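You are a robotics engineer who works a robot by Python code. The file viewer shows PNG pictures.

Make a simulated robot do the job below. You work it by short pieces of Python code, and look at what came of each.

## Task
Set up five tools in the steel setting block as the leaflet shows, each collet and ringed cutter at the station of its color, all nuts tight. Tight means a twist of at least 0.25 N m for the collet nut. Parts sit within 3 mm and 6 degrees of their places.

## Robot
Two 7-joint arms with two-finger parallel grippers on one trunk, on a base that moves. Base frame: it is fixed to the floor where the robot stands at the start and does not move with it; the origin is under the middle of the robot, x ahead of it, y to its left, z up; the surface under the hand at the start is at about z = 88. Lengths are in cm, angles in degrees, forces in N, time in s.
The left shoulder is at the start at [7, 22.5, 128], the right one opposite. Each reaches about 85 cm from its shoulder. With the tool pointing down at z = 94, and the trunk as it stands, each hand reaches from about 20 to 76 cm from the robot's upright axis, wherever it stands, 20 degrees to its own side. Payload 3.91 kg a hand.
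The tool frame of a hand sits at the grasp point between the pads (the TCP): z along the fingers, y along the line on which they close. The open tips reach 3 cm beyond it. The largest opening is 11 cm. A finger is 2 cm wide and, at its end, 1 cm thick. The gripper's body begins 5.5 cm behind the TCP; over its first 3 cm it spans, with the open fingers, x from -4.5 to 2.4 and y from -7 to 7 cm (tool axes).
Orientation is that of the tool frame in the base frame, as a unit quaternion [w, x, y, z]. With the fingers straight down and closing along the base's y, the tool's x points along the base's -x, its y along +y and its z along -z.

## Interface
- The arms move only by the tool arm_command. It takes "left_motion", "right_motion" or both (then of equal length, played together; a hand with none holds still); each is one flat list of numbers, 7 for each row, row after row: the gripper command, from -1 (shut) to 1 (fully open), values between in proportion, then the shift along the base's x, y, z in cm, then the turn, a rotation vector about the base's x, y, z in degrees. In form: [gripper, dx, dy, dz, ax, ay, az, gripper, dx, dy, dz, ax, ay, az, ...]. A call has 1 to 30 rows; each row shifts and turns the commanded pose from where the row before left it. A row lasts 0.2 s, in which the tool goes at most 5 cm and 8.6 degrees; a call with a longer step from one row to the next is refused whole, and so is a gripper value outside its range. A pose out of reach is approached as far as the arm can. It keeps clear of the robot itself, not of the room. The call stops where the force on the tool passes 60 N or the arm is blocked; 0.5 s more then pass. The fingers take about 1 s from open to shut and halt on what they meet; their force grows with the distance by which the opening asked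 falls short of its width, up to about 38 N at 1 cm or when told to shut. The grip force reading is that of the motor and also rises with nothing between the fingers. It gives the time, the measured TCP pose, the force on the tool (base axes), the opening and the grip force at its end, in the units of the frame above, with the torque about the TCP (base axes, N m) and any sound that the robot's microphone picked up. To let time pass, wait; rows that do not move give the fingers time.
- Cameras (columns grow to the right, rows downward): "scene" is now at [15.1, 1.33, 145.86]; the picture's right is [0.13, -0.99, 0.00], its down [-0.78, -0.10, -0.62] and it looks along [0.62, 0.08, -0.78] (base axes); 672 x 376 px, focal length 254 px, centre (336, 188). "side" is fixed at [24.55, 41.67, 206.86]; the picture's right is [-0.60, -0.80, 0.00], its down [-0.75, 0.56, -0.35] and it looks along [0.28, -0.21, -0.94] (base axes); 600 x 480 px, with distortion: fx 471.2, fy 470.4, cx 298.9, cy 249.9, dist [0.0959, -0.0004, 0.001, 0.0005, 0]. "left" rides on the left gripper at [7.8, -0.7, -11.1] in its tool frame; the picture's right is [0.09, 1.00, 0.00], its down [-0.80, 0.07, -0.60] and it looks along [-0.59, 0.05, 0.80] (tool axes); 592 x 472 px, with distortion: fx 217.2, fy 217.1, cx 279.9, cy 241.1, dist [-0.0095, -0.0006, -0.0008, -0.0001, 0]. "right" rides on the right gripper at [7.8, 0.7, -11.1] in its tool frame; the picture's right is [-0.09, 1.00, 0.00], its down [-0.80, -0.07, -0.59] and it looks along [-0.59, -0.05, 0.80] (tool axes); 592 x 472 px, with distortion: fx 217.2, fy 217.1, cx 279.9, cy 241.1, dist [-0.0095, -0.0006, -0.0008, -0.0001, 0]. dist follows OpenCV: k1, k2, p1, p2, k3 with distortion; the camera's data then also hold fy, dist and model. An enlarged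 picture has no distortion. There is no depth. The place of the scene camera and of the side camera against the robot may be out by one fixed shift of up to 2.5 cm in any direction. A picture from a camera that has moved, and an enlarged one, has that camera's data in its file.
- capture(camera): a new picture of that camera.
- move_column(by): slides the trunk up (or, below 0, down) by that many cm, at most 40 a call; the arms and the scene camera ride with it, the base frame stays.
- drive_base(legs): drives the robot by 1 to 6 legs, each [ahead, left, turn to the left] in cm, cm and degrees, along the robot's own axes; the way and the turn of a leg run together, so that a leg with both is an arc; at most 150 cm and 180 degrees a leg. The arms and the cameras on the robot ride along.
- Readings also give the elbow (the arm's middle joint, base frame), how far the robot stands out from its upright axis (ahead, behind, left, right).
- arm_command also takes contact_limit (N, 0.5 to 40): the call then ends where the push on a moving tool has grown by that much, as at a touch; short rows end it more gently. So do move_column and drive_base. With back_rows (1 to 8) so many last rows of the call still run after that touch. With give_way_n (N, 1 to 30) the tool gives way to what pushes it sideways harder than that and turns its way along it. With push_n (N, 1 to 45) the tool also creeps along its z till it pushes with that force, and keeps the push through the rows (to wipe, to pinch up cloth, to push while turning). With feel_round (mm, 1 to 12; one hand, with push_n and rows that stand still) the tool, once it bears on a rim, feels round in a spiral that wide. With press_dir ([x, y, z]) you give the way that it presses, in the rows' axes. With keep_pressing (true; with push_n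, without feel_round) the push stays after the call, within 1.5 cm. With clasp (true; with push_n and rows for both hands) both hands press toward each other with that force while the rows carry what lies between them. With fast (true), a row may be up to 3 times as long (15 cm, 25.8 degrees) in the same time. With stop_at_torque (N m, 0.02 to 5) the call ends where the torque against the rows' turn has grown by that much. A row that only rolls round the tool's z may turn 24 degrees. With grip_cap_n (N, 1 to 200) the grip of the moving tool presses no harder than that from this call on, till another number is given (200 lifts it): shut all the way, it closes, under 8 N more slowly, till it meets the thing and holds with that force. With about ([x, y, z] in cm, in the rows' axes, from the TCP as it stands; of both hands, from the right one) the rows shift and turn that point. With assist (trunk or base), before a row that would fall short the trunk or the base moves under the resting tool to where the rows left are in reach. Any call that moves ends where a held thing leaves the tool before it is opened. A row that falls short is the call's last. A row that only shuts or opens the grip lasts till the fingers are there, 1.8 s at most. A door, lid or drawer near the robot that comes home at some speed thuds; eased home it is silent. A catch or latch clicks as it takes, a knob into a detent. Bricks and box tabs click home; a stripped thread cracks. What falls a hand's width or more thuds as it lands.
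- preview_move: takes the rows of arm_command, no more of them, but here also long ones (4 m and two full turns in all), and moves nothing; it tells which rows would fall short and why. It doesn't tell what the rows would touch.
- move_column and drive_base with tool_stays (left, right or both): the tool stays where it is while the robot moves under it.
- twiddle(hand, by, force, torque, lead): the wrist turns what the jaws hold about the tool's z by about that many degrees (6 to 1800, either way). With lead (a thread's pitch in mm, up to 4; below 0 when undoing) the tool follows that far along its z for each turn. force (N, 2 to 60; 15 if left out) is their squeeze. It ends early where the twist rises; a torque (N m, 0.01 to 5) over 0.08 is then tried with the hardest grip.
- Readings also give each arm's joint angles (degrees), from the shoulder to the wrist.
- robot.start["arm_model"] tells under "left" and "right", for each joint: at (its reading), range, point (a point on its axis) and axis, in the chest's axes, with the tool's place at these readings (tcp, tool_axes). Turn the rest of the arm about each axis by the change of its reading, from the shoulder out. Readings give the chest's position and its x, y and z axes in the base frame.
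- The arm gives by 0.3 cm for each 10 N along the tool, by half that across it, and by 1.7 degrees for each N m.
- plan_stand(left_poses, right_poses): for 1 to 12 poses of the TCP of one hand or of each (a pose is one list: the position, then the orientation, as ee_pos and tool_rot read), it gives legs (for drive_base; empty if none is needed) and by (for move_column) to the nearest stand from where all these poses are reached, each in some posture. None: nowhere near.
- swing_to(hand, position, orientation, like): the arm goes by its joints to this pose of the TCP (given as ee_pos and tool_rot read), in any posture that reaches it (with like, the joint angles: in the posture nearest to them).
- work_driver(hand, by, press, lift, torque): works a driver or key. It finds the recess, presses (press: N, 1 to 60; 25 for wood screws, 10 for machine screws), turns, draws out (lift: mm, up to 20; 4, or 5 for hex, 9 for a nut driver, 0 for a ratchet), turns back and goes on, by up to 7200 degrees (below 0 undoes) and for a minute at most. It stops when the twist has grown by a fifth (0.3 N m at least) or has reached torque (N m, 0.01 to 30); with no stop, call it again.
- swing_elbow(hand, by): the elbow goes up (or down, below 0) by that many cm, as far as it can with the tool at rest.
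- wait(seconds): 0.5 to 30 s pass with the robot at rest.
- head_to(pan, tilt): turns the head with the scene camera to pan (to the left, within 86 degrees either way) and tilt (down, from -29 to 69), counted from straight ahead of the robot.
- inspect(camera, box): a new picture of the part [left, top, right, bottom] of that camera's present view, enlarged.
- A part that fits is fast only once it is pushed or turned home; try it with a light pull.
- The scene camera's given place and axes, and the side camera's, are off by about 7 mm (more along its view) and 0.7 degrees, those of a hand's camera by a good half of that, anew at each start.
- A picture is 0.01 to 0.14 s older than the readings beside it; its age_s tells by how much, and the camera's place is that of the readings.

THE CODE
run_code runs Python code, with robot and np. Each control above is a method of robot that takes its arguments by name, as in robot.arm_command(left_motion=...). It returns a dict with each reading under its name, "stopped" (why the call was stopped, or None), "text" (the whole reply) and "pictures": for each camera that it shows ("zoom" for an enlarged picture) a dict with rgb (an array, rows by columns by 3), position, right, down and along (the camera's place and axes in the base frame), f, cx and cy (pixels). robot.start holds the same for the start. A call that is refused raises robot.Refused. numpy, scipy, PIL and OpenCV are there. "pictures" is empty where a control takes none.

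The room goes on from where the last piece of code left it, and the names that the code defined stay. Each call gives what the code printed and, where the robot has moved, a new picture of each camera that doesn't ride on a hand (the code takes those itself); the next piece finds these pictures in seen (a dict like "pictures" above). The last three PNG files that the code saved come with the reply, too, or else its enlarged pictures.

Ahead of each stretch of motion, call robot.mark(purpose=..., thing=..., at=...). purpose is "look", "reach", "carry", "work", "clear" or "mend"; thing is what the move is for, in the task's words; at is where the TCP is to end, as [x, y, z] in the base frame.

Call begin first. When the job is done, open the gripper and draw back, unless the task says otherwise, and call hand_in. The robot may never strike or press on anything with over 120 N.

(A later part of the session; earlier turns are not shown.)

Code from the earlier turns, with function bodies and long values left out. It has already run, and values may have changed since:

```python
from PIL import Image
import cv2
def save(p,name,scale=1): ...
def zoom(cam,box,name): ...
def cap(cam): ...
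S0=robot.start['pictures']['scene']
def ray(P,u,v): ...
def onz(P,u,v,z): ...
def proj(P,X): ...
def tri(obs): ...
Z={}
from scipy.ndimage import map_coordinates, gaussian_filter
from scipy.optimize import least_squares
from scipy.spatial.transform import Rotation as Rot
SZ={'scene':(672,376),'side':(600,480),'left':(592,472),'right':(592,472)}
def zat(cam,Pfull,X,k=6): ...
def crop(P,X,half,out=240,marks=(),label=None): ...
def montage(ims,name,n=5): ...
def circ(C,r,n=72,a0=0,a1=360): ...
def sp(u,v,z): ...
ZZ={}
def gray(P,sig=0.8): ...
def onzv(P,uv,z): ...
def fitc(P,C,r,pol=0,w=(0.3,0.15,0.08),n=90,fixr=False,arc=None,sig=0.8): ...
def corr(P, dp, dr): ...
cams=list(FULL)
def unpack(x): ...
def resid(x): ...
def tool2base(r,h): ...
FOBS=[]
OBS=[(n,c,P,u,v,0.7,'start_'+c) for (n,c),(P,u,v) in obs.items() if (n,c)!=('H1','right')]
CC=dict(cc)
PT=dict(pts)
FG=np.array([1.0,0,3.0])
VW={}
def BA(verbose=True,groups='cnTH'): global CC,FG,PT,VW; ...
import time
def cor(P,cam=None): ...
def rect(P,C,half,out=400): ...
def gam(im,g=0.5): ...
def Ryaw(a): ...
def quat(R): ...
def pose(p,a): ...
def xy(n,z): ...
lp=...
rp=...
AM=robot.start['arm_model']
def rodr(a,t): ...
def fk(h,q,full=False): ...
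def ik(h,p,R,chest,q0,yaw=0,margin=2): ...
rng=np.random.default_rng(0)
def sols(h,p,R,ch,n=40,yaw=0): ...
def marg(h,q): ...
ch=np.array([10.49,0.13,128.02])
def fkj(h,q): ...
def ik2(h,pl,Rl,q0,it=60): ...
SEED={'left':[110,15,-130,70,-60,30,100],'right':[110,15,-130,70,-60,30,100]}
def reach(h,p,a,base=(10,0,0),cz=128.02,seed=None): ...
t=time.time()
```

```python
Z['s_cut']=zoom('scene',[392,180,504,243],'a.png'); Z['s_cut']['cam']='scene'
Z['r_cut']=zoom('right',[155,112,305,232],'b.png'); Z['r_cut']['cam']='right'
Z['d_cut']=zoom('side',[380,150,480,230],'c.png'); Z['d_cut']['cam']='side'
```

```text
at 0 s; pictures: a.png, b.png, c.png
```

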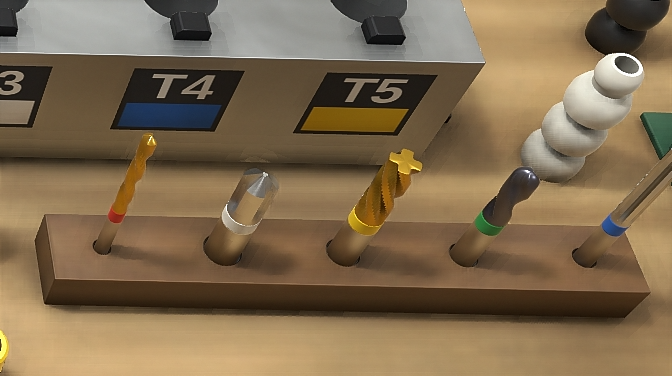

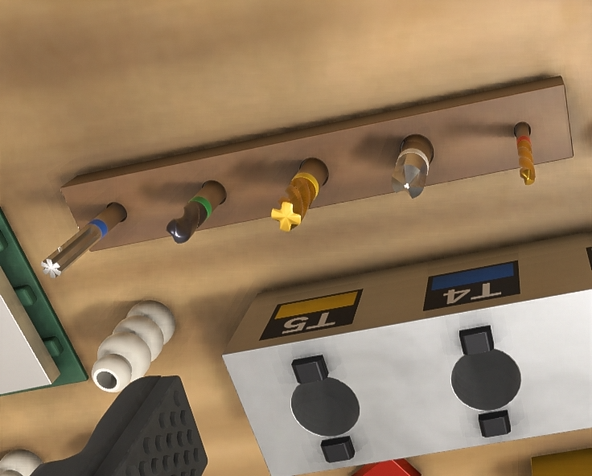

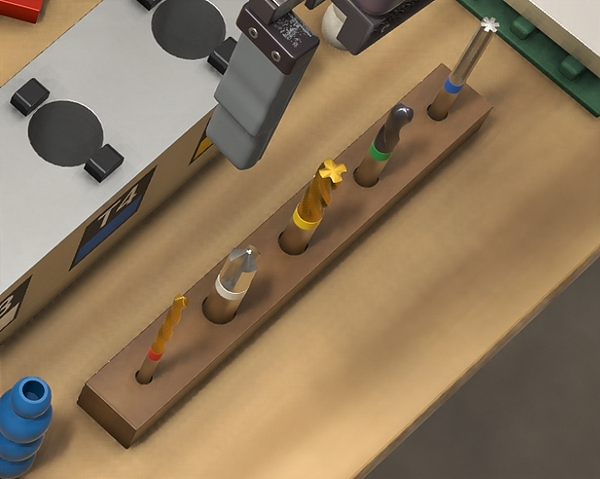

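```python
sc,rc,dc=cor(Z['s_cut']),cor(Z['r_cut']),cor(Z['d_cut'])
tips={'red':((149,138),(528,177),(180,297)),'white':((264,173),(407,187),(249,250)),'yellow':((405,160),(286,215),(332,170)),'green':((526,175),(177,233),(402,111)),'blue':(None,(51,267),(489,24))}
holes={'red':((102,247),(522,129),(144,377)),'white':((223,251),(417,150),(220,309)),'yellow':((343,253),(313,171),(294,241)),'green':((464,255),(212,194),(366,176)),'blue':((585,258),(116,213),(437,111))}
for c in tips:
    for nm,D in (('k_',tips),('h_',holes)):
        X,e=tri([(P,*q) for P,q in zip((sc,rc,dc),D[c]) if q]); PT[nm+c]=X; print(nm+c,X,e)
def best(h,p,base,cz,yaws=(0,15,30,45,60,90)):
    o=[]
    for a in yaws:
        q,e=reach(h,p,a,base,cz); o.append('%3d'%marg(h,q) if e<0.1 else '  .')
    return ''.join(o)
L=[('left',n,z) for n,z in (('H1',101),('H1',110),('H2',110),('H3',101),('H3',110),('T1',110),('T3',110),('T4',104),('T4',109),('c_green',93),('c_green',105),('c_blue',93),('c_blue',105),('c_red',93))]
Rr=[('right',n,z) for n,z in (('H3',110),('H4',101),('H4',110),('H5',110),('T5',110),('T4',110),('T1',106),('T1',112),('c_yellow',93),('c_yellow',108),('k_red',96),('k_red',110),('k_blue',96),('k_blue',110))]
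st=[((11,-4,0),128),((11,-4,0),136),((12,-2,-4),136),((9,-4,0),136)]
for h,n,z in L+Rr: print('%5s %9s %d'%(h,n,z),' | '.join(best(h,xy(n,z),b,cz) for b,cz in st))
```

```text
k_red [ 50.05 -13.63  97.94] [0.02, 0.06, 0.08]
h_red [ 49.93 -13.62  90.17] [0.01, 0.01, 0.01]
k_white [ 50.52 -18.6   95.83] [0.03, 0.02, 0.04]
h_white [ 50.4  -18.6   90.19] [0.05, 0.06, 0.02]
k_yellow [ 50.95 -23.54  96.97] [0.01, 0.04, 0.04]
h_yellow [ 50.94 -23.61  90.18] [0.03, 0.03, 0.04]
k_green [ 51.53 -28.55  96.06] [0.01, 0.01, 0.02]
h_green [ 51.55 -28.67  90.05] [0.01, 0.06, 0.06]
k_blue [ 51.96 -33.47  97.86] [0.05, 0.05]
h_blue [ 52.05 -33.63  90.06] [0.03, 0.07, 0.04]
 left        H1 101  17 15  6  .  .  . |  20 18  9  1  .  4 |  20 16  5  .  .  3 |  20 18 12  3  .  5
 left        H1 110  14 12  5  .  .  . |  16 14  6  .  .  . |  16 13  1  .  .  . |  16 14  8  0  .  .
 left        H2 110  15 12  2  .  .  . |  16 13  3  .  .  . |  16  9  0  .  .  . |  16 14  6  .  .  .
 left        H3 101  16 12  2  .  .  0 |  18 14  7  .  .  8 |  18 11  3  .  5  6 |  17 15  9  2  . 11
 left        H3 110  14 11  1  .  .  . |  16 11  2  .  .  . |  15  7  .  .  .  . |  15 12  5  .  .  .
 left        T1 110   7  .  .  .  .  . |   8  .  .  .  .  . |   4  .  .  .  .  . |  11  0  .  .  .  .
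 left        T3 110   2  .  .  .  .  . |   3  .  .  .  .  . |   0  .  .  .  .  . |   6  .  .  .  .  .
 left        T4 104   5  .  .  .  .  . |   6  0  .  .  .  1 |   5  .  .  1  1  2 |   3  3  .  .  .  0
 left        T4 109   5  .  .  .  .  . |   6  .  .  .  .  . |   3  .  .  .  .  . |   4  0  .  .  .  0
 left   c_green 93  10 10 10 10 10  . |  19 19 19 19 19  0 |  17 17 18 18 18  4 |  20 20 21 21 21  .
 left   c_green 105  14 14 14 14 13  . |   9  9  9  9  9  . |  13 13 13 13 13  . |   7  7  7  7  7  .
 left    c_blue 93   9  9  9  8  4  . |  22 22 22 22  7  . |  19 19 20 19  8  . |  22 22 22 21  6  .
 left    c_blue 105  11 11 11 11  .  . |   6  6  6  6  1  . |  10 10 10 10  0  . |   4  4  4  4  0  .
 left     c_red 93   9  9  9  9  9  . |  23 23 23 23 13  . |  22 22 22 22 12  . |  23 23 23 24 13  .
right        H3 110   0  1  1  1  1  1 |   1  1  1  1  1  1 |   0  0  0  0  0  0 |   .  .  .  .  .  .
right        H4 101  14 14 14 14 14 14 |  12 12 12 12 12 12 |  10 10 10 10 10  9 |   5  5  5  5  5  5
right        H4 110  13 12 12 12 12 12 |  14 14 14 14 14 14 |  12 12 12 12 12 12 |   8  8  9  9  9  9
right        H5 110  14 15 15 14 14 14 |  15 17 17 18 17 16 |  16 17 17 18 17 16 |  15 15 16 15 15 14
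right        T5 110  14 14 14 15 15 15 |  16 17 17 18 18 18 |  16 17 18 18 19 18 |  16 17 17 18 18 18
right        T4 110  11 17 18 18 19 19 |  12 18 19 20 21 19 |  14 19 20 21 21 20 |  14 18 19 20 20 19
right        T1 106   1 10 10  9  9  9 |   3 10  9  9  8  8 |   4  8  8  7  7  7 |   7  8  7  7  7  7
right        T1 112   1 10  9  9  9  9 |   1 10  9  9  9  9 |   2  9  8  8  8  8 |   4  8  8  8  7  7
right  c_yellow 93   .  2 14 23 24 23 |   0  9 21 23 22 20 |   1 11 24 23 22 20 |   2 12 24 23 22 20
right  c_yellow 108   .  .  8 16 16 16 |   .  . 10 19 18 18 |   .  0 12 18 18 17 |   .  0 13 22 22 22
right     k_red 96   0 12 21 22 23 21 |   6 18 24 22 21 20 |   8 20 23 22 21 20 |   8 20 24 22 22 20
right     k_red 110   .  8 18 19 20 21 |   .  9 20 21 22 22 |   0 12 20 21 22 23 |   0 12 20 21 22 22
right    k_blue 96  14 14 14 14 14 14 |  22 22 22 21 21 21 |  22 22 21 21 21 21 |  23 22 22 21 21 21
right    k_blue 110   5  5  5  5  5  5 |   9  9  9 10 10 10 |  11 11 11 11 11 11 |  10 11 11 11 11 11
at 0 s; pictures: none, as the robot has not moved
```

```python
base=(10.3,-5,0); ch=np.array([10.9,-4.8,136])
for n,z,a in (('H1',112,5),('H1',101,5),('T1',110,-65),('T3',110,-95),('T4',105,-30),('T4',105,-60),('c_green',93,-20),('c_green',106,-20),('c_blue',93,-20),('c_red',93,-20)):
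    q,e=reach('left',xy(n,z),a,base,136); print(n,z,a,np.round(q),round(e,2),round(marg('left',q)),fkj('left',q)[3][3]+ch)
q0=np.array(AM['left']['at'])
for tgt in ([64,16,116],[62,17,120]):
    q1,e=reach('left',tgt,0,base,136); print(np.round(q1),e)
    for s_ in np.linspace(0,1,9):
        p,R,J,P=fkj('left',q0+(q1-q0)*s_); print('  ',p+ch,R[:,2],P[3]+ch)
# leg and shelf
for uv in ((152,263),(205,298),(200,287),(588,298),(630,275)):
    print(uv,[onz(cor(S0,'scene'),*uv,z) for z in (0,25,50)])
```

```text
H1 112 5 [ 113.   23. -128.   73.  -69.   28.  143.] 0.0 15 [ 43.93  27.88 145.84]
H1 101 5 [  97.   23. -123.   66.  -64.   18.  141.] 0.0 20 [ 45.64  27.72 138.4 ]
T1 110 -65 [ 118.   27. -126.  104.  -63.   19.   99.] 0.0 21 [ 42.24  29.75 147.92]
T3 110 -95 [ 115.   -1. -123.   84.  -59.   28.   81.] 0.0 22 [ 45.07  15.3  147.62]
T4 105 -30 [ 100.  -16. -118.   60.  -67.   24.  138.] 0.0 7 [ 45.51   7.74 140.2 ]
T4 105 -60 [ 101.  -16. -120.   61.  -66.   25.  110.] 0.0 7 [ 45.39   7.6  140.65]
c_green 93 -20 [  95.  101. -127.   95.  -59.   -4.   64.] 0.0 20 [ 13.55  47.41 134.47]
c_green 106 -20 [ 66. 109. -80. 106. -75.   4.  68.] 0.0 9 [ 10.24  46.6  139.67]
c_blue 93 -20 [  89.   96. -125.  113.  -57.  -13.   83.] 0.0 22 [ 15.94  47.64 134.93]
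c_red 93 -20 [  90.   83. -123.   91.  -57.   -0.   77.] 0.0 24 [ 22.52  47.24 135.01]
[ 123.   31. -129.   90.  -69.   28.  144.] 1.0658141036401503e-14
   [ 52.22  23.16 131.21] [ 0.01  0.   -1.  ] [ 25.38  36.77 157.84]
   [ 51.57  32.35 131.37] [ 0.13 -0.17 -0.98] [ 18.93  41.98 153.64]
   [ 50.91  36.5  127.4 ] [ 0.21 -0.37 -0.9 ] [ 15.83  45.64 146.88]
   [ 52.25  34.7  121.82] [ 0.22 -0.56 -0.8 ] [ 16.91  47.46 139.77]
   [ 54.97  28.16 117.4 ] [ 0.14 -0.68 -0.72] [ 21.66  47.36 134.62]
   [ 57.26  19.8  114.96] [ 0.   -0.71 -0.71] [ 28.45  45.44 133.07]
   [ 58.53  13.28 113.65] [-0.12 -0.6  -0.79] [ 35.08  41.96 135.65]
   [ 60.25  11.63 113.24] [-0.13 -0.35 -0.93] [ 39.47  37.28 141.67]
   [ 64.  16. 116.] [ 0. -0. -1.] [ 40.26  31.76 149.55]
[ 131.   33. -132.   95.  -71.   32.  145.] 8.140289677804162e-15
   [ 52.22  23.16 131.21] [ 0.01  0.   -1.  ] [ 25.38  36.77 157.84]
   [ 51.22  32.16 131.67] [ 0.13 -0.17 -0.98] [ 18.61  41.9  153.77]
   [ 50.39  35.92 128.1 ] [ 0.21 -0.38 -0.9 ] [ 15.36  45.54 147.05]
   [ 51.69  33.8  123.2 ] [ 0.22 -0.57 -0.79] [ 16.45  47.42 140.04]
   [ 54.3   27.18 119.61] [ 0.13 -0.7  -0.71] [ 21.28  47.44 135.19]
   [ 56.36  19.05 117.91] [-0.01 -0.72 -0.7 ] [ 28.03  45.7  134.17]
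   [ 57.36  13.02 117.09] [-0.12 -0.6  -0.79] [ 34.33  42.45 137.4 ]
   [ 58.82  11.98 116.99] [-0.13 -0.35 -0.93] [ 38.01  38.04 144.02]
   [ 62.  17. 120.] [ 0. -0. -1.] [ 37.74  32.8  152.2 ]
(152, 263) [array([ 59.63, 113.75,   0.  ]), array([51.95, 94.23, 25.  ]), array([44.26, 74.71, 50.  ])]
(205, 298) [array([44.93, 74.5 ,  0.  ]), array([39.79, 61.76, 25.  ]), array([34.64, 49.01, 50.  ])]
(200, 287) [array([50.1 , 79.78,  0.  ]), array([44.06, 66.12, 25.  ]), array([38.02, 52.47, 50.  ])]
(588, 298) [array([  70.87, -131.86,    0.  ]), array([  61.25, -108.96,   25.  ]), array([ 51.62, -86.06,  50.  ])]
(630, 275) [array([  87.4 , -162.27,    0.  ]), array([  74.92, -134.12,   25.  ]), array([  62.44, -105.97,   50.  ])]
at 0 s; pictures: none, as the robot has not moved
```

```python
def show(r,hs=('left','right')):
    print('stopped',r['stopped'],'t',r['time'],'base',r.get('robot x, y, heading'),'chest',r.get('chest position'))
    for h in hs:
        p,R=tool2base(r,h); yaw=np.degrees(np.arctan2(-R[1,0],-R[0,0]))
        print(h,p,'yaw %.1f'%yaw,'z',np.round(R[:,2]*57.3,1)[:2],'F',r[h+'_force'],'M',r[h+'_moment'],'op',r[h+'_opening'],r[h+'_finger_force'],'q',r[h+'_joint angles'])
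robot.mark(purpose='reach',thing='first tool holder in the yellow rack',at=[69.3,15.0,101.0])
r=robot.drive_base(legs=[[10.5,-4.8,0]]); show(r)
r=robot.move_column(by=8); show(r); LAST=r
print(r['text'])
```

```text
stopped None t 1.9 base [10.28, -4.94, 0.1] chest [11.03, -4.74, 127.99]
left [ 52.69  23.24 122.78] yaw -0.0 z [-0.1  0. ] F [-0.2, 0.1, 0.5] M [0.01, 0.01, 0.06] op 11.01 0.1 q [-16.2, 138.1, 34.5, 111.5, -78.6, 45.6, 138.2]
right [ 59.09 -19.74 120.7 ] yaw 0.0 z [-0.1  0.1] F [0.4, -0.4, 0.0] M [-0.03, -0.03, -0.01] op 10.96 0.0 q [135.9, 28.8, -117.7, 95.8, -83.8, 38.6, 149.3]
stopped None t 3.5 base [10.26, -4.94, 0.1] chest [10.69, -4.57, 136.01]
left [ 52.66  23.38 130.7 ] yaw -0.0 z [-0.1 -0.1] F [-0.1, -0.2, -0.8] M [-0.04, -0.01, -0.01] op 11.01 0.0 q [-16.4, 138.1, 34.6, 111.5, -78.5, 45.5, 138.3]
right [ 58.99 -19.88 128.64] yaw 0.0 z [-0.1  0.1] F [0.4, 0.4, -0.4] M [0.01, -0.02, 0.02] op 10.96 0.0 q [135.7, 28.8, -117.6, 95.8, -83.8, 38.4, 149.3]
time: 3.5
left_ee_pos: [52.66, 23.38, 130.7]
left_tool_rot: [-0.001, 0.0, 1.0, -0.001]
left_force: [-0.1, -0.2, -0.8]
left_moment: [-0.04, -0.01, -0.01]
left_opening: 11.01
left_finger_force: 0.0
left_joint angles: [-16.4, 138.1, 34.6, 111.5, -78.5, 45.5, 138.3]
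left_elbow: [25.48, 36.77, 157.87]
right_ee_pos: [58.99, -19.88, 128.64]
right_tool_rot: [-0.001, 0.0, 1.0, 0.001]
right_force: [0.4, 0.4, -0.4]
right_moment: [0.01, -0.02, 0.02]
right_opening: 10.96
right_finger_force: 0.0
right_joint angles: [135.7, 28.8, -117.6, 95.8, -83.8, 38.4, 149.3]
right_elbow: [36.9, -40.09, 154.82]
trunk travel left (down, up): [-85.5, 8.5]
robot x, y, heading: [10.26, -4.94, 0.1]
stands out: [53.8, 26.5, 49.8, 43.0]
chest position: [10.69, -4.57, 136.01]
chest axes: [[1.0, 0.0, -0.0038], [0.0, 1.0, -0.0006], [0.0038, 0.0006, 1.0]]
head pan, tilt: [7.5, 51.4]
at 3 s; pictures: scene, side
```

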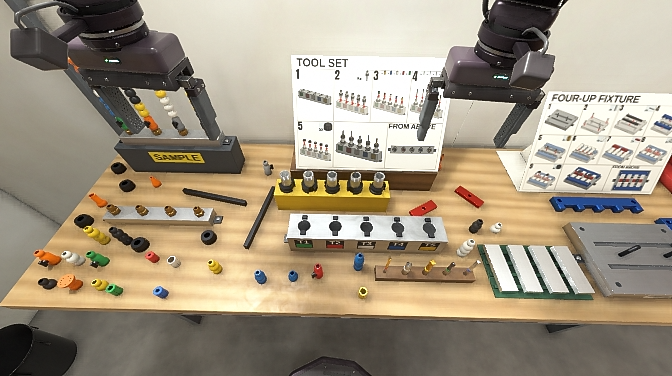

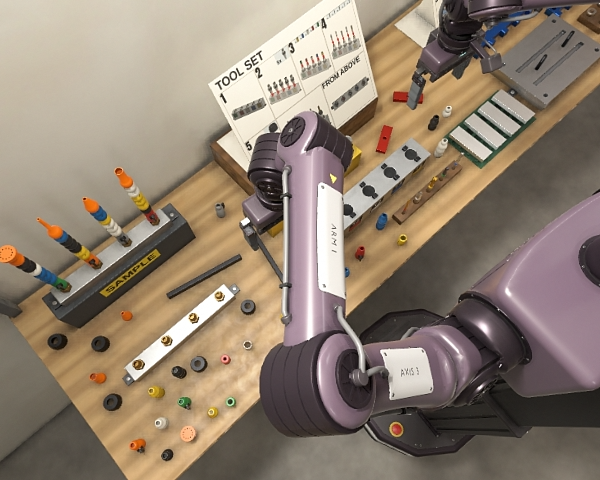

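```python
from scipy.sparse import lil_matrix
RAD={'T':(1.66,1),'H':(1.11,1),'n':(0.815,1),'c_yellow':(0.705,1),'c_red':(0.405,1),'c_white':(0.805,1),'c_blue':(0.505,1),'c_green':(0.605,1)}
def radof(n): return RAD[n] if n in RAD else RAD[n[0]]
NV=[0]
def look(cam,ns,png=None,add=True,w=(0.45,0.2,0.1,0.06),size=170):
    P0=cap(cam); P0['cam']=cam; NV[0]+=1; vid='%s%d'%(cam,NV[0]); ims=[]; out={}
    W,H=SZ[cam]
    for n in ns:
        Q=cor(P0); X=PT[n]; dep=(X-Q['position'])@Q['along']
        if dep<2: continue
        u,v=proj(Q,X)
        if not(8<u<W-8 and 8<v<H-8): continue
        r0,pol=radof(n); k=min(6,H/(2.0*(r0+0.6)*1.6*P0['f']/dep))
        # aim with the corrected camera
        P=zat(cam,Q,X,k); Pc=cor(P)
        C,r,e,E=fitc(Pc,X,r0,pol,w=[min(x,r0*0.5) for x in w[:2]],fixr=True)
        C,r,e,E=fitc(Pc,C,r0,pol,w=w[2:])
        inl=(np.abs(np.linalg.norm(E[:,:2]-C[:2],axis=1)-r)<0.035).sum()/90
        good=abs(r-r0)<0.05 and inl>0.5
        out[n]=(P,*proj(Pc,C),good,C,r)
        if good and add: OBS.append((n,cam,P,*proj(Pc,C),0.7*k/6+0.3*(6/k-1)*0,vid))
        print(cam,n,'d',(C-X)[:2],'r %.3f e %.3f inl %.2f'%(r,e,inl),'' if good else 'REJ')
        ims.append(crop(Pc,C,(r0+0.7)*P['f']/dep*1.2,size,[(proj(Pc,circ(C,r,36)),(255,0,0)),(proj(Pc,X),(0,255,0))],label=n+('' if good else ' REJ')))
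    if png and ims: montage(ims,png,min(7,len(ims)))
    return P0,out,vid
SP=(0.06,0.08)
def BA(verbose=True,groups='cnTH'):
    global CC,PT,FG,VW
    pn=sorted({o[0] for o in OBS}); vn=sorted({o[6] for o in OBS if o[1]!='side'})
    N=len(OBS); ci=np.array([cams.index(o[1]) for o in OBS]); pi=np.array([pn.index(o[0]) for o in OBS]); vi=np.array([vn.index(o[6]) if o[6] in vn else len(vn) for o in OBS])
    def arr(Ps):
        Rm=np.array([np.stack([P['right'],P['down'],P['along']],1) for P in Ps]); U,_,Vt=np.linalg.svd(Rm)
        return U@Vt,np.array([P['position'] for P in Ps]),np.array([P['f'] for P in Ps]),np.array([[P['cx'],P['cy']] for P in Ps])
    A=arr([o[2] for o in OBS]); uv=np.array([[o[3],o[4]] for o in OBS]); sg=np.array([o[5] for o in OBS])
    B=arr([o[1] for o in FOBS]); fuv=np.array([[o[2],o[3]] for o in FOBS]); fci=np.array([cams.index(o[0]) for o in FOBS])
    fp=np.array([o[4] for o in FOBS]); fR=np.array([o[5] for o in FOBS]); fo=np.array([[o[6],o[7],o[8]] for o in FOBS])
    def pr(A,e,X):
        Xc=np.einsum('nji,nj->ni',A[0],X-A[1])-e[:,:3]
        Xc=Rot.from_rotvec(-np.radians(e[:,3:])).apply(Xc)
        return A[2][:,None]*Xc[:,:2]/Xc[:,2:]+A[3]
    k=27+3*len(pn); gi=[[i for i,n in enumerate(pn) if n[0]==g and (g=='c' or n[1]!='_')] for g in groups]
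    sig=np.array([[1.5,1.5,1.8,.5,.5,.5] if c in('scene','side') else [.25,.25,.5,.3,.3,.3] for c in cams])
    vs=np.array([[0.15]*3+[0.1]*3 if w.startswith(('scene','start_scene')) else [SP[0]]*3+[SP[1]]*3 for w in vn])
    def res(x):
        cc=x[:24].reshape(4,6); fg=x[24:27]; pts=x[27:k].reshape(-1,3); vw=np.vstack([x[k:].reshape(-1,6),np.zeros(6)])
        r1=(pr(A,cc[ci]+vw[vi],pts[pi])-uv)/sg[:,None]
        Xl=np.stack([fo[:,2]*fg[0],fo[:,1]*(fo[:,0]/2+fg[1]),0*fo[:,0]+fg[2]],1)
        r2=(pr(B,cc[fci],fp+np.einsum('nij,nj->ni',fR,Xl))-fuv)/2.0
        return np.concatenate([r1.ravel(),r2.ravel(),(fg-[1,0,3])/0.1,(cc/sig).ravel(),(vw[:-1]/vs).ravel()]+[(pts[g,2]-pts[g,2].mean())/0.02 for g in gi if len(g)])
    x0=np.concatenate([CC[c] for c in cams]+[FG]+[PT[n] for n in pn]+[VW.get(w,np.zeros(6)) for w in vn])
    so=least_squares(res,x0,loss='soft_l1',f_scale=1.5,max_nfev=25,x_scale='jac')
    x=so.x; CC={c:x[6*i:6*i+6] for i,c in enumerate(cams)}; FG=x[24:27]
    PT.update({n:x[27+3*i:30+3*i] for i,n in enumerate(pn)}); VW={n:x[k+6*i:k+6+6*i] for i,n in enumerate(vn)}
    if verbose:
        for c in cams: print(c,CC[c])
        print('finger',FG)
        for n in pn: print(n,PT[n],end='; ')
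        f=so.fun[:2*N].reshape(-1,2); print('\nrms %.2f'%np.sqrt(np.mean(f**2)),[(OBS[i][0],OBS[i][6],round(float(np.linalg.norm(f[i])),1)) for i in np.argsort(-np.linalg.norm(f,axis=1))[:4]],'fres',so.fun[2*N:2*N+2*len(FOBS)]*2)
        print('views',{w:np.round(VW[w],2).tolist() for w in sorted(vn,key=lambda w:int('0'+''.join(c for c in w if c.isdigit())))[-5:]})
    return so
TS=['T%d'%i for i in range(1,6)]; HS=['H%d'%i for i in range(1,6)]; CS=['c_green','c_red','c_white','c_blue','c_yellow']; NS=['n%d'%i for i in range(1,6)]
_=look('scene',TS+CS+NS,'a.png'); _=look('left',TS+CS+NS,'b.png'); _=look('right',TS+CS+NS,'c.png')
t=time.time(); so=BA(); print(time.time()-t)
```

```text
scene T1 d [-0.04 -0.  ] r 1.668 e 0.007 inl 0.84 
scene T2 d [-0.04 -0.  ] r 1.668 e 0.008 inl 0.86 
scene T3 d [-0.04 -0.01] r 1.666 e 0.009 inl 0.83 
scene T4 d [-0.04 -0.  ] r 1.664 e 0.008 inl 0.84 
scene T5 d [-0.05 -0.  ] r 1.663 e 0.011 inl 0.84 
scene c_green d [-0.04 -0.03] r 0.601 e 0.008 inl 0.76 
scene c_red d [-0.04 -0.02] r 0.396 e 0.012 inl 0.87 
scene c_white d [-0.04 -0.02] r 0.801 e 0.011 inl 0.97 
scene c_blue d [-0.04 -0.02] r 0.496 e 0.012 inl 0.97 
scene c_yellow d [-0.04  0.01] r 0.703 e 0.004 inl 0.99 
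scene n1 d [-0.04 -0.03] r 0.808 e 0.008 inl 0.92 
scene n2 d [-0.05 -0.03] r 0.813 e 0.011 inl 0.90 
scene n3 d [-0.05 -0.05] r 0.814 e 0.012 inl 0.89 
scene n4 d [-0.04 -0.03] r 0.805 e 0.015 inl 0.77 
scene n5 d [-0.03 -0.01] r 0.815 e 0.014 inl 0.76 
left T1 d [-0.12  0.07] r 1.664 e 0.009 inl 0.91 
left T2 d [-0.13  0.08] r 1.659 e 0.008 inl 0.93 
left T3 d [-0.15  0.11] r 1.656 e 0.007 inl 0.91 
left T4 d [-0.15  0.13] r 1.651 e 0.010 inl 0.92 
left T5 d [-0.15  0.15] r 1.652 e 0.010 inl 0.93 
left c_green d [-0.07 -0.  ] r 0.592 e 0.012 inl 0.76 
left c_red d [-0.09  0.01] r 0.397 e 0.005 inl 1.00 
left c_white d [-0.09  0.  ] r 0.798 e 0.005 inl 1.00 
left c_blue d [-0.08  0.02] r 0.495 e 0.007 inl 1.00 
left c_yellow d [-0.11  0.13] r 0.697 e 0.005 inl 0.99 
left n1 d [-0.1   0.01] r 0.806 e 0.009 inl 0.72 
left n2 d [-0.09 -0.01] r 0.807 e 0.005 inl 0.80 
left n3 d [-0.09 -0.02] r 0.804 e 0.010 inl 0.98 
left n4 d [-0.08 -0.01] r 0.798 e 0.015 inl 0.91 
left n5 d [-0.06  0.02] r 0.800 e 0.010 inl 0.89 
right T1 d [-0.02 -0.18] r 1.675 e 0.007 inl 0.92 
right T2 d [-0.03 -0.16] r 1.680 e 0.005 inl 0.92 
right T3 d [-0.02 -0.15] r 1.681 e 0.005 inl 0.92 
right T4 d [-0.02 -0.13] r 1.682 e 0.004 inl 0.91 
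right T5 d [-0.03 -0.13] r 1.677 e 0.005 inl 0.91 
right c_yellow d [ 0.01 -0.15] r 0.705 e 0.003 inl 0.99 
right n1 d [ 0.   -0.26] r 0.816 e 0.008 inl 1.00 
scene [0.58 0.79 0.8  0.01 0.62 0.11]
side [ 0.72 -0.12  0.5  -0.27  0.19  0.13]
left [-0.25 -0.08  0.99 -0.02  0.02  0.11]
right [ 0.21  0.17 -0.27  0.38  0.1  -0.1 ]
finger [0.96 0.1  2.99]
H1 [ 69.23  14.99 101.18]; H2 [ 69.85   8.59 101.17]; H3 [ 70.49   2.21 101.17]; H4 [ 71.13  -4.18 101.17]; H5 [ 71.78 -10.57 101.17]; T1 [57.3   7.75 95.45]; T2 [58.1  -0.23 95.45]; T3 [58.91 -8.22 95.44]; T4 [ 59.71 -16.2   95.45]; T5 [ 60.51 -24.18  95.45]; c_blue [38.44 39.2  91.06]; c_green [37.62 50.47 91.06]; c_red [46.43 46.12 91.07]; c_white [45.91 39.96 91.07]; c_yellow [44.23 -8.54 91.06]; n1 [53.94 34.46 90.31]; n2 [49.55 51.88 90.31]; n3 [54.41 72.14 90.31]; n4 [68.08 68.02 90.31]; n5 [74.76 75.67 90.31]; 
rms 0.20 [('H1', 'start_scene', 1.1), ('H4', 'start_scene', 0.6), ('H5', 'start_scene', 0.6), ('H1', 'start_side', 0.5)] fres [-0.35  1.03 -0.42 -0.74  0.92  0.31 -0.11 -0.81  0.7  -1.03  0.23 -0.85 -0.15 -0.38 -0.79  3.95]
views {'start_right': [-0.02, -0.01, -0.03, 0.02, -0.03, -0.06], 'start_scene': [-0.01, 0.03, -0.0, 0.0, 0.02, 0.0], 'scene1': [0.02, -0.02, 0.01, -0.0, 0.0, 0.0], 'left2': [-0.02, 0.05, 0.01, -0.02, -0.02, -0.02], 'right3': [0.03, 0.01, -0.01, 0.01, 0.04, 0.0]}
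0.8062729835510254
at 3 s; pictures: a.png, b.png, c.png
```

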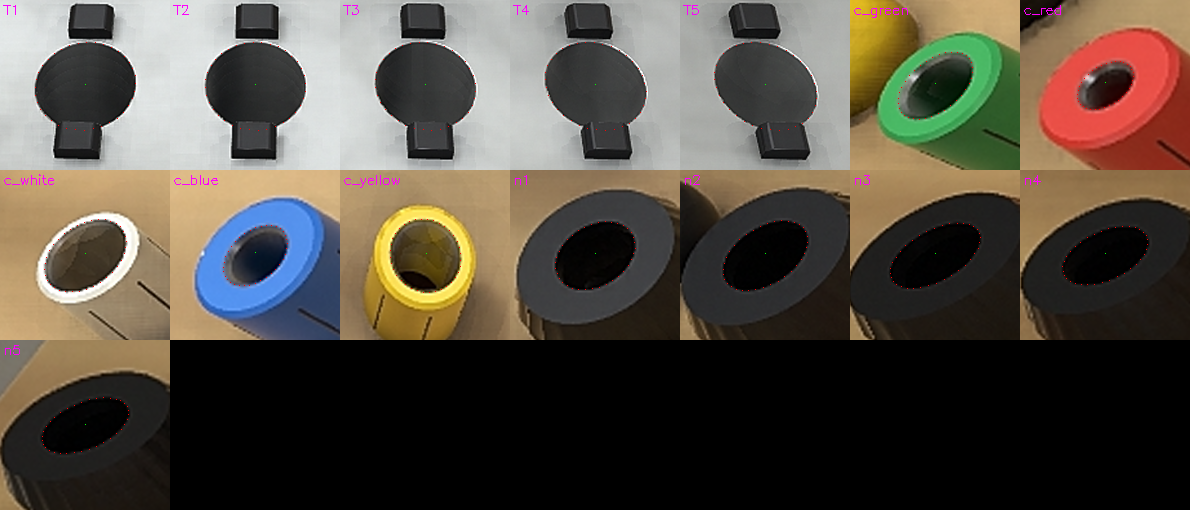

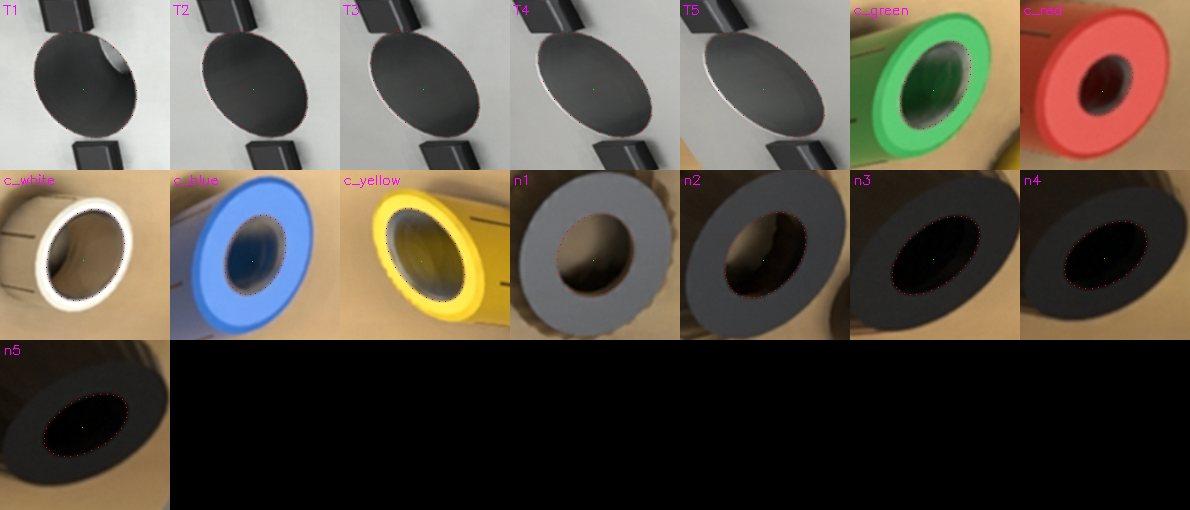

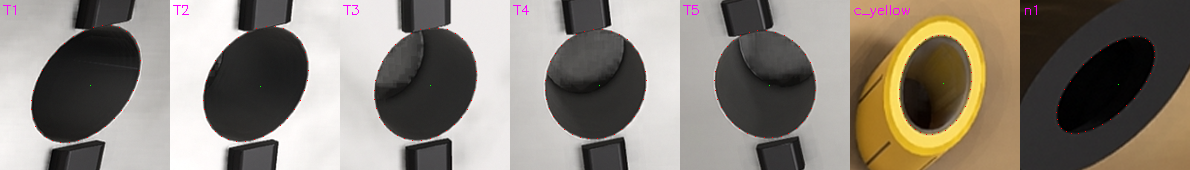

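```python
GR={'left':1.0,'right':1.0}
def g_of(op): return float(np.clip(2*op/11-1,-1,1))
def cur(h): return tool2base(LAST,h)
def yaw_of(R): return float(np.degrees(np.arctan2(-R[1,0],-R[0,0])))
def plan(h,wps,v=3.5,w=7.5,blend=3.0,nmin=1,start=None):
    """wps: list of (pos, yaw or R); returns poses per row along a rounded, eased path"""
    p0,R0=start or cur(h)
    ps=[p0]+[np.array(p,float) for p,a in wps]; Rs=[R0]+[a if isinstance(a,np.ndarray) else Ryaw(a) for p,a in wps]
    # relative rotation vectors (about base axes) accumulated
    rv=[np.zeros(3)]
    for i in range(1,len(Rs)): rv.append(rv[-1]+np.degrees(Rot.from_matrix(Rs[i]@Rs[i-1].T).as_rotvec()))
    V=np.array([np.concatenate([p/v,r/w]) for p,r in zip(ps,rv)])
    pts=[V[0]]
    for i in range(1,len(V)-1):
        a,b,c=V[i-1],V[i],V[i+1]; la=np.linalg.norm((b-a)[:3])*v; lc=np.linalg.norm((c-b)[:3])*v
        bl=blend[i-1] if isinstance(blend,(list,tuple)) else blend
        A=b+(a-b)*min(0.45,bl/max(la,1e-6)); C=b+(c-b)*min(0.45,bl/max(lc,1e-6))
        for t in np.linspace(0,1,9): pts.append((1-t)**2*A+2*t*(1-t)*b+t*t*C)
    pts.append(V[-1]); pts=np.array(pts); d=np.diff(pts,axis=0)
    s=np.concatenate([[0],np.cumsum(np.maximum(np.linalg.norm(d[:,:3],axis=1),np.linalg.norm(d[:,3:],axis=1))+1e-9)])
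    L=s[-1]
    if L>2.0:
        n=max(int(np.ceil(L+1.0)),nmin); wt=np.ones(n); wt[0]=wt[-1]=0.5
    else:
        n=max(int(np.ceil(L)),nmin,1); wt=np.ones(n)
    ss=np.cumsum(wt)/wt.sum()*L
    X=np.stack([np.interp(ss,s,pts[:,k]) for k in range(6)],1)
    P=X[:,:3]*v; Rr=[Rot.from_rotvec(np.radians(x*w)).as_matrix()@R0 for x in X[:,3:]]
    # spread the small leftover so the last pose is exact
    err=Rot.from_matrix(Rs[-1]@Rr[-1].T).as_rotvec()
    Rr=[Rot.from_rotvec(err*(i+1)/n).as_matrix()@R for i,R in enumerate(Rr)]
    return [(p0,R0)]+list(zip(P,Rr))
def rows(h,poses,op=None,op_from=0):
    out=[]
    for i in range(1,len(poses)):
        g=GR[h] if (op is None or i-1<op_from) else g_of(op)
        out+=[g]+list(poses[i][0]-poses[i-1][0])+list(np.degrees(Rot.from_matrix(poses[i][1]@poses[i-1][1].T).as_rotvec()))
    return [float(x) for x in out]
def cmd(h,m,quiet=False,**kw):
    global LAST
    r=robot.arm_command(**{h+'_motion':m},**kw); LAST=r; GR[h]=m[-7]
    if not quiet: show(r,(h,))
    ex=[l for l in r['text'].split('\n') if not any(l.startswith(k) for k in ('time','left_','right_','trunk travel','robot x','stands out','chest','head pan'))]
    if ex: print('  >>',ex)
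    return r
def go(h,wps,op=None,op_from=0,pre=False,check=True,v=3.5,w=7.5,blend=3.0,nmin=1,**kw):
    m=rows(h,plan(h,wps,v,w,blend,nmin),op,op_from)
    if pre or check:
        t=robot.preview_move(**{h+'_motion':m})
        if pre: print(len(m)//7,t['text']); return t
        if not okprev(t): print('PREVIEW:',t['text']); raise RuntimeError('falls short')
    return cmd(h,m,**kw)
def grip(h,op,**kw): return cmd(h,[g_of(op),0,0,0,0,0,0],**kw)
tg=[66,15.5,114]
q1,e=reach('left',tg,5,(10.26,-4.94,0),136); print(q1,e)
r=robot.swing_to(hand='left',position=tg,orientation=quat(Ryaw(5)),like=[float(x) for x in q1]); LAST=r; show(r)
t=go('left',[(xy('H1',106),5),(xy('H1',100.9),5)],pre=True); print({k:v for k,v in t.items() if k!='text'})
P0,o,vid=look('left',TS+HS+['n1','c_yellow'],'a.png'); save(P0,'b.png',1.5)
```

```text
[ 118.1    28.18 -128.14   83.68  -68.96   27.15  147.19] 1.5888218580782548e-14
stopped None t 9.0 base [10.27, -4.94, 0.1] chest [11.16, -4.85, 136.09]
left [ 65.92  15.47 113.88] yaw 5.3 z [-0.2  0.1] F [0.8, -0.4, 0.1] M [0.0, 0.0, -0.02] op 11.01 0.1 q [116.2, 30.3, -123.3, 84.4, -73.0, 24.1, 146.3]
right [ 59.03 -19.79 128.64] yaw 0.0 z [-0.1  0.1] F [-0.5, -0.4, 0.0] M [0.03, 0.03, -0.05] op 10.96 0.0 q [135.9, 28.9, -117.5, 96.0, -83.9, 38.4, 149.4]
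5 every row is in reach
{'stopped': None, 'every row is in reach': '', 'pictures': {}}
left T1 d [-0.11 -0.01] r 1.691 e 0.004 inl 1.00 
left T2 d [-0.09 -0.06] r 1.684 e 0.006 inl 1.00 
left T3 d [-0.06 -0.09] r 1.681 e 0.007 inl 1.00 
left H1 d [-0.09  0.05] r 1.125 e 0.002 inl 1.00 
left H2 d [-0.04  0.02] r 1.126 e 0.003 inl 0.96 
left H3 d [-0.01 -0.06] r 1.126 e 0.003 inl 0.84 
left H4 d [ 0.01 -0.12] r 1.126 e 0.004 inl 0.77 
left H5 d [-0.01  0.06] r 1.147 e 0.015 inl 0.62 
left n1 d [-0.2   0.06] r 0.818 e 0.002 inl 0.97
at 9 s; pictures: scene, side, a.png, b.png
```

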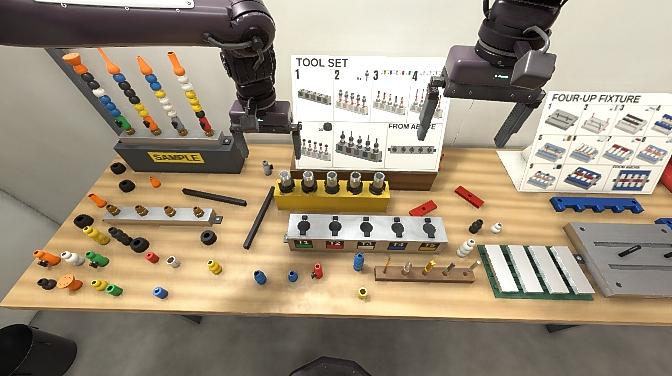

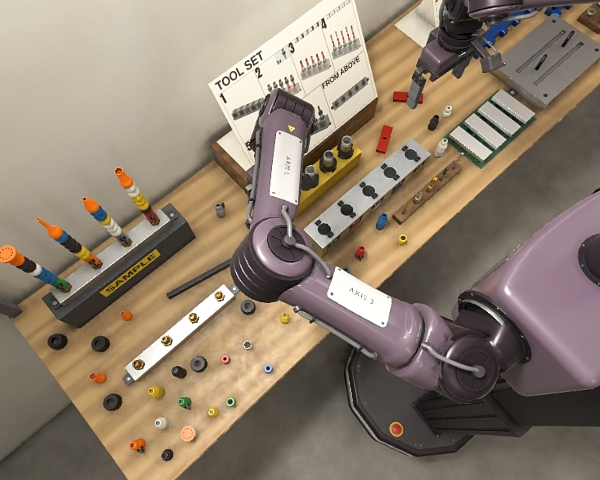

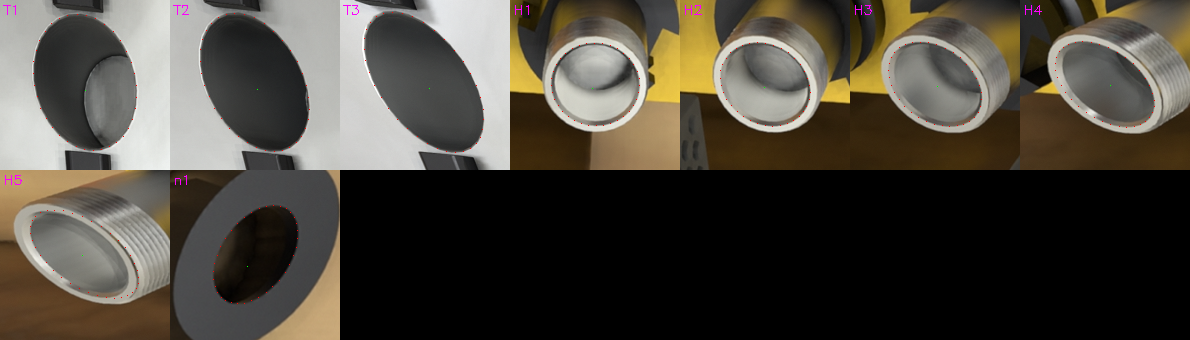

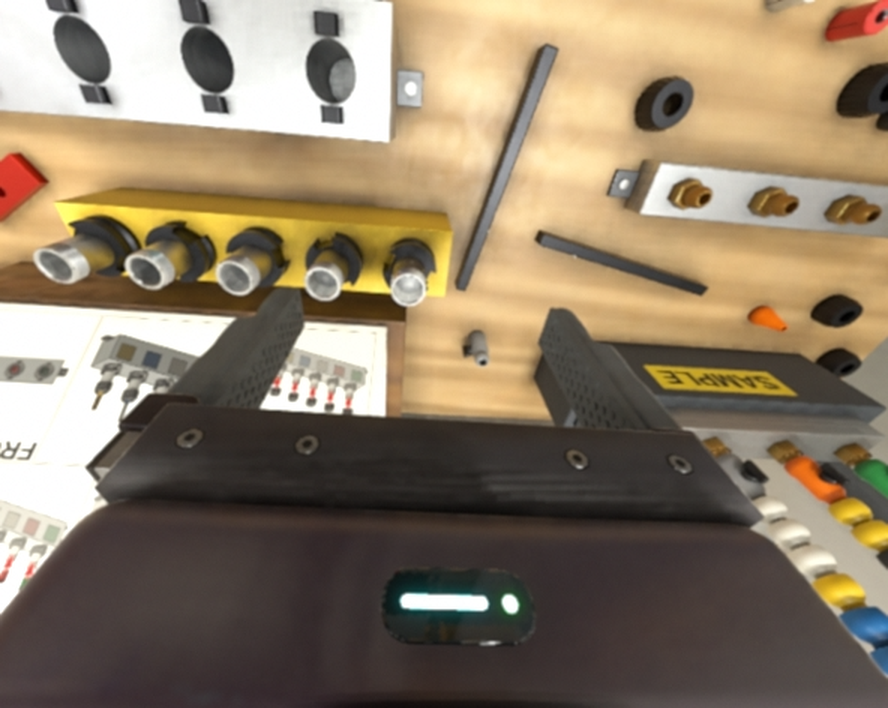

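```python
def okprev(t): return 'every row is in reach' in t['text']
OBS=[o_ for o_ in OBS if not(o_[0]=='H5' and o_[6]==vid) and not (o_[0][0]=='H' and o_[6]=='start_scene')]
RAD['T']=(1.67,1); RAD['H']=(1.115,1)
so=BA()
def slotpts(C,ang,hw=0.805,r0=1.63,R=2.3,n=12):
    a=np.radians(ang); e=np.array([np.cos(a),np.sin(a),0]); t=np.array([-np.sin(a),np.cos(a),0]); r1=np.sqrt(R*R-hw*hw)
    P=[];N=[]
    for s_ in (1,-1):
        for k in (1,-1):
            for r in np.linspace(r0+.05,r1-.05,n): P.append(C+s_*e*r+k*t*hw); N.append(-k*t)
        for w in np.linspace(-hw+.05,hw-.05,n): P.append(C+s_*e*r0+t*w); N.append(s_*e)
    return np.array(P),np.array(N)
def escore(P,pts,N,d=0.04):
    G=np.sqrt(gray(P).mean(2)); a=proj(P,pts+N*d); b=proj(P,pts-N*d)
    f=lambda uv:map_coordinates(G,[uv[:,1],uv[:,0]],order=1,mode='nearest')
    return np.minimum(np.abs(f(a)-f(b)),1.5).mean()
SL={'H1':76,'H2':25.6,'H3':105.5,'H4':151.5,'H5':60}
ims=[[],[],[]]
for n in HS:
    Pl=cor(zat('left',cor(P0),PT[n]-[0,0,3.5],5)); Ps=[Pl,cor(ZZ[n,'side']),cor(ZZ[n,'scene'])]
    Ps[0]=corr(Ps[0],VW[vid][:3],VW[vid][3:])
    bestv=max((sum(escore(P,*slotpts(PT[n]-[0,0,dz],a)) for P in Ps),a,dz) for a in SL[n]+np.arange(-5,5.1,0.5) for dz in np.arange(3.6,4.11,0.05))
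    print(n,bestv); SL[n]=bestv[1]
    for k,P in enumerate(Ps):
        C=PT[n]-[0,0,bestv[2]]; im=gam(rect(P,C,3,260),0.55)
        for X in np.vstack([slotpts(C,SL[n],n=5)[0],circ(C,2.3,36)]):
            cv2.circle(im,(int(round(129.5-(X[1]-C[1])*259/6)),int(round(129.5-(X[0]-C[0])*259/6))),1,(255,0,0),-1)
        ims[k].append(im)
montage(sum(ims,[]),'a.png',5)
```

```text
scene [0.57 0.78 0.71 0.03 0.61 0.11]
side [ 0.94  0.11  0.47 -0.16  0.11  0.14]
left [-0.25 -0.09  0.88 -0.08  0.01  0.13]
right [ 0.2   0.18 -0.4   0.36  0.13 -0.1 ]
finger [0.97 0.15 2.99]
H1 [ 69.06  15.01 101.48]; H2 [ 69.7    8.63 101.48]; H3 [ 70.35   2.26 101.48]; H4 [ 71.    -4.12 101.48]; H5 [ 71.63 -10.51 101.48]; T1 [57.22  7.76 95.62]; T2 [58.03 -0.21 95.63]; T3 [58.83 -8.19 95.62]; T4 [ 59.64 -16.16  95.63]; T5 [ 60.44 -24.13  95.63]; c_blue [38.38 39.16 91.24]; c_green [37.56 50.41 91.24]; c_red [46.36 46.07 91.25]; c_white [45.84 39.93 91.25]; c_yellow [44.17 -8.51 91.24]; n1 [53.86 34.42 90.51]; n2 [49.47 51.81 90.5 ]; n3 [54.32 72.05 90.5 ]; n4 [67.98 67.95 90.5 ]; n5 [74.65 75.59 90.51]; 
rms 0.16 [('n2', 'start_side', 0.6), ('c_yellow', 'left2', 0.5), ('n1', 'scene1', 0.5), ('T1', 'left4', 0.5)] fres [-0.35  1.26 -0.31 -0.55  1.12  0.13  0.06 -1.01  0.67 -1.07  0.18 -0.87 -0.31 -0.31 -0.99  3.99]
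views {'start_scene': [-0.0, 0.01, 0.01, -0.0, 0.01, 0.0], 'scene1': [0.01, -0.01, -0.0, 0.0, 0.01, 0.0], 'left2': [-0.02, 0.04, -0.03, 0.01, -0.0, -0.05], 'right3': [0.05, 0.01, -0.02, 0.01, 0.06, 0.0], 'left4': [-0.02, 0.0, 0.07, -0.05, -0.05, 0.08]}
H1 (np.float64(3.247632812925412), np.float64(75.5), np.float64(3.7499999999999996))
H2 (np.float64(2.688457202053976), np.float64(26.1), np.float64(3.7499999999999996))
H3 (np.float64(2.63823383511359), np.float64(105.5), np.float64(3.7999999999999994))
H4 (np.float64(1.9981544632683907), np.float64(151.0), np.float64(3.7999999999999994))
H5 (np.float64(3.113172349080992), np.float64(61.0), np.float64(3.7999999999999994))
at 9 s; pictures: a.png
```

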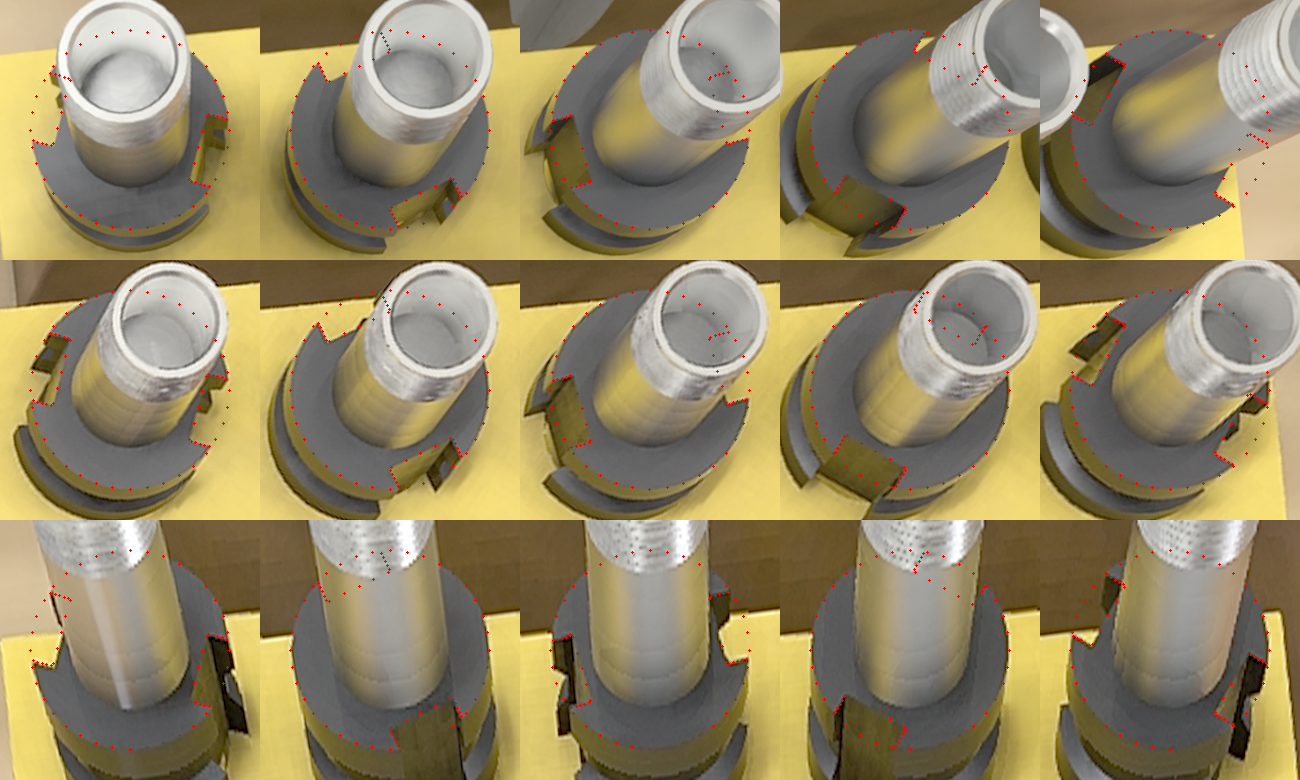

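```python
r=go('left',[(xy('H1',107),5),(xy('H1',101.4),5)],op=4.4,v=2.5,blend=2.5)
P0,o,vid=look('left',TS+HS,'a.png'); 
p,R=cur('left'); P=zat('left',cor(P0),p+R@[0,0,1.5],3); save(P,'b.png',1.5); PH=P
```

```text
stopped None t 10.7 base [10.27, -4.94, 0.1] chest [11.07, -4.73, 135.83]
left [ 69.32  15.01 101.44] yaw 4.8 z [ 0.2 -0.2] F [0.4, 0.6, 0.0] M [0.0, 0.01, 0.0] op 4.38 0.1 q [99.4, 24.2, -124.4, 70.3, -63.1, 17.8, 142.7]
  >> ["left joints allow a turn about the tool's z of: [320.0, -40.0]"]
left H1 d [-0.05 -0.1 ] r 1.115 e 0.004 inl 0.90 
left H2 d [-0.04 -0.12] r 1.117 e 0.002 inl 0.91 
left H3 d [-0.13  0.1 ] r 1.127 e 0.014 inl 0.61
at 11 s; pictures: scene, side, a.png, b.png
```

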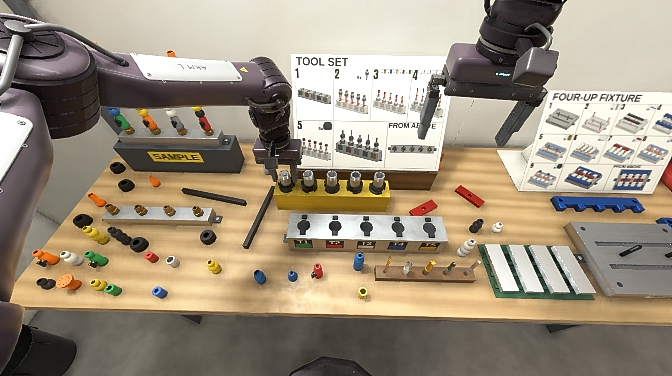

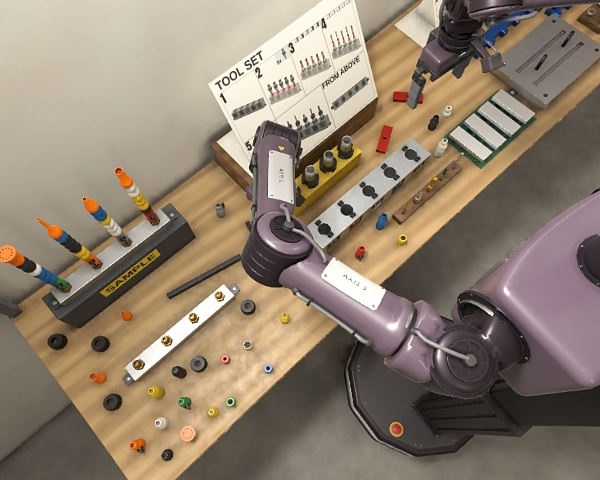

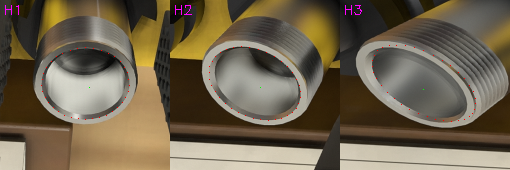

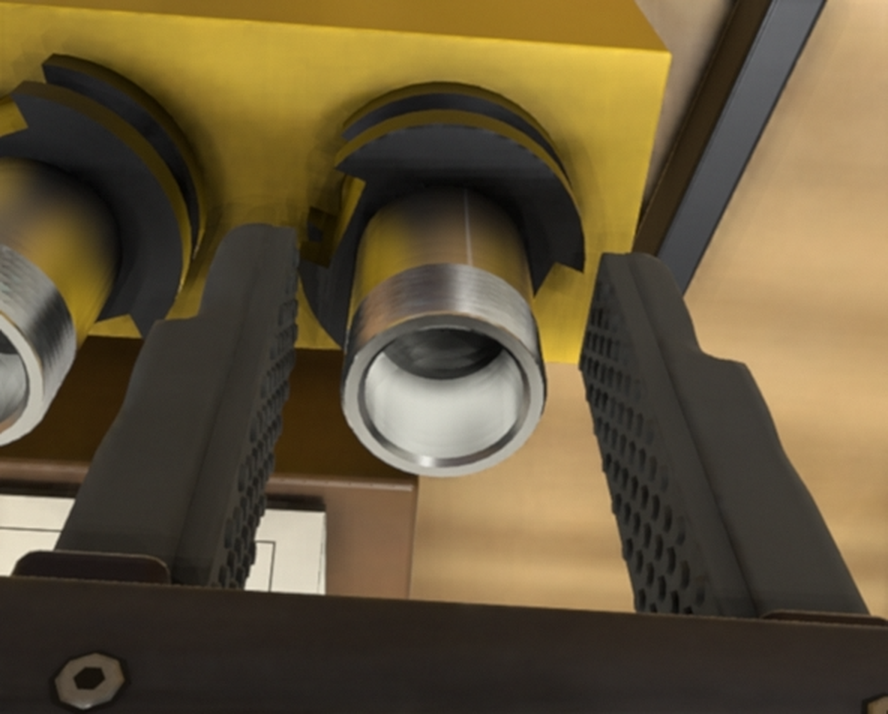

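```python
OBS=[o_ for o_ in OBS if not(o_[0]=='H3' and o_[6]==vid)]
p,R=cur('left'); op=LAST['left_opening']
PF=zat('left',cor(P0),p+R@[0,0,3],6); Q=cor(PF)
im=cv2.resize(gam(PF['rgb'],0.7),None,fx=2,fy=2,interpolation=cv2.INTER_CUBIC)
for sgn in (-1,1):
    for xs in (1,-1):
        u,v=proj(Q,p+R@[xs*FG[0],sgn*(op/2+FG[1]),FG[2]]); print(sgn,xs,2*u+.5,2*v+.5); cv2.circle(im,(int(round(2*u+.5)),int(round(2*v+.5))),2,(255,0,0),-1)
Image.fromarray(im).save('a.png'); FP=(PF,p,R,op)
r=grip('left',0)
P0=cap('left'); P0['cam']='left'
p,R=cur('left'); P=zat('left',cor(P0),p+R@[0,0,1.0],4); save(P,'b.png',1.5)
```

```text
-1 1 194.33932688871374 291.6989402543136
-1 -1 192.53866988056018 585.2643895652714
1 1 1017.2125201459967 356.85624337658567
1 -1 956.1095314083736 641.1878058464039
stopped None t 11.9 base [10.27, -4.94, 0.1] chest [11.1, -4.73, 135.83]
left [ 69.36  14.97 101.48] yaw 4.8 z [ 0.2 -0.1] F [1.5, -0.6, -1.0] M [0.11, -0.04, -0.02] op 2.69 37.4 q [99.5, 24.1, -124.4, 70.2, -63.3, 17.8, 142.7]
  >> ["left joints allow a turn about the tool's z of: [320.0, -40.0]"]
at 12 s; pictures: scene, side, a.png, b.png
```

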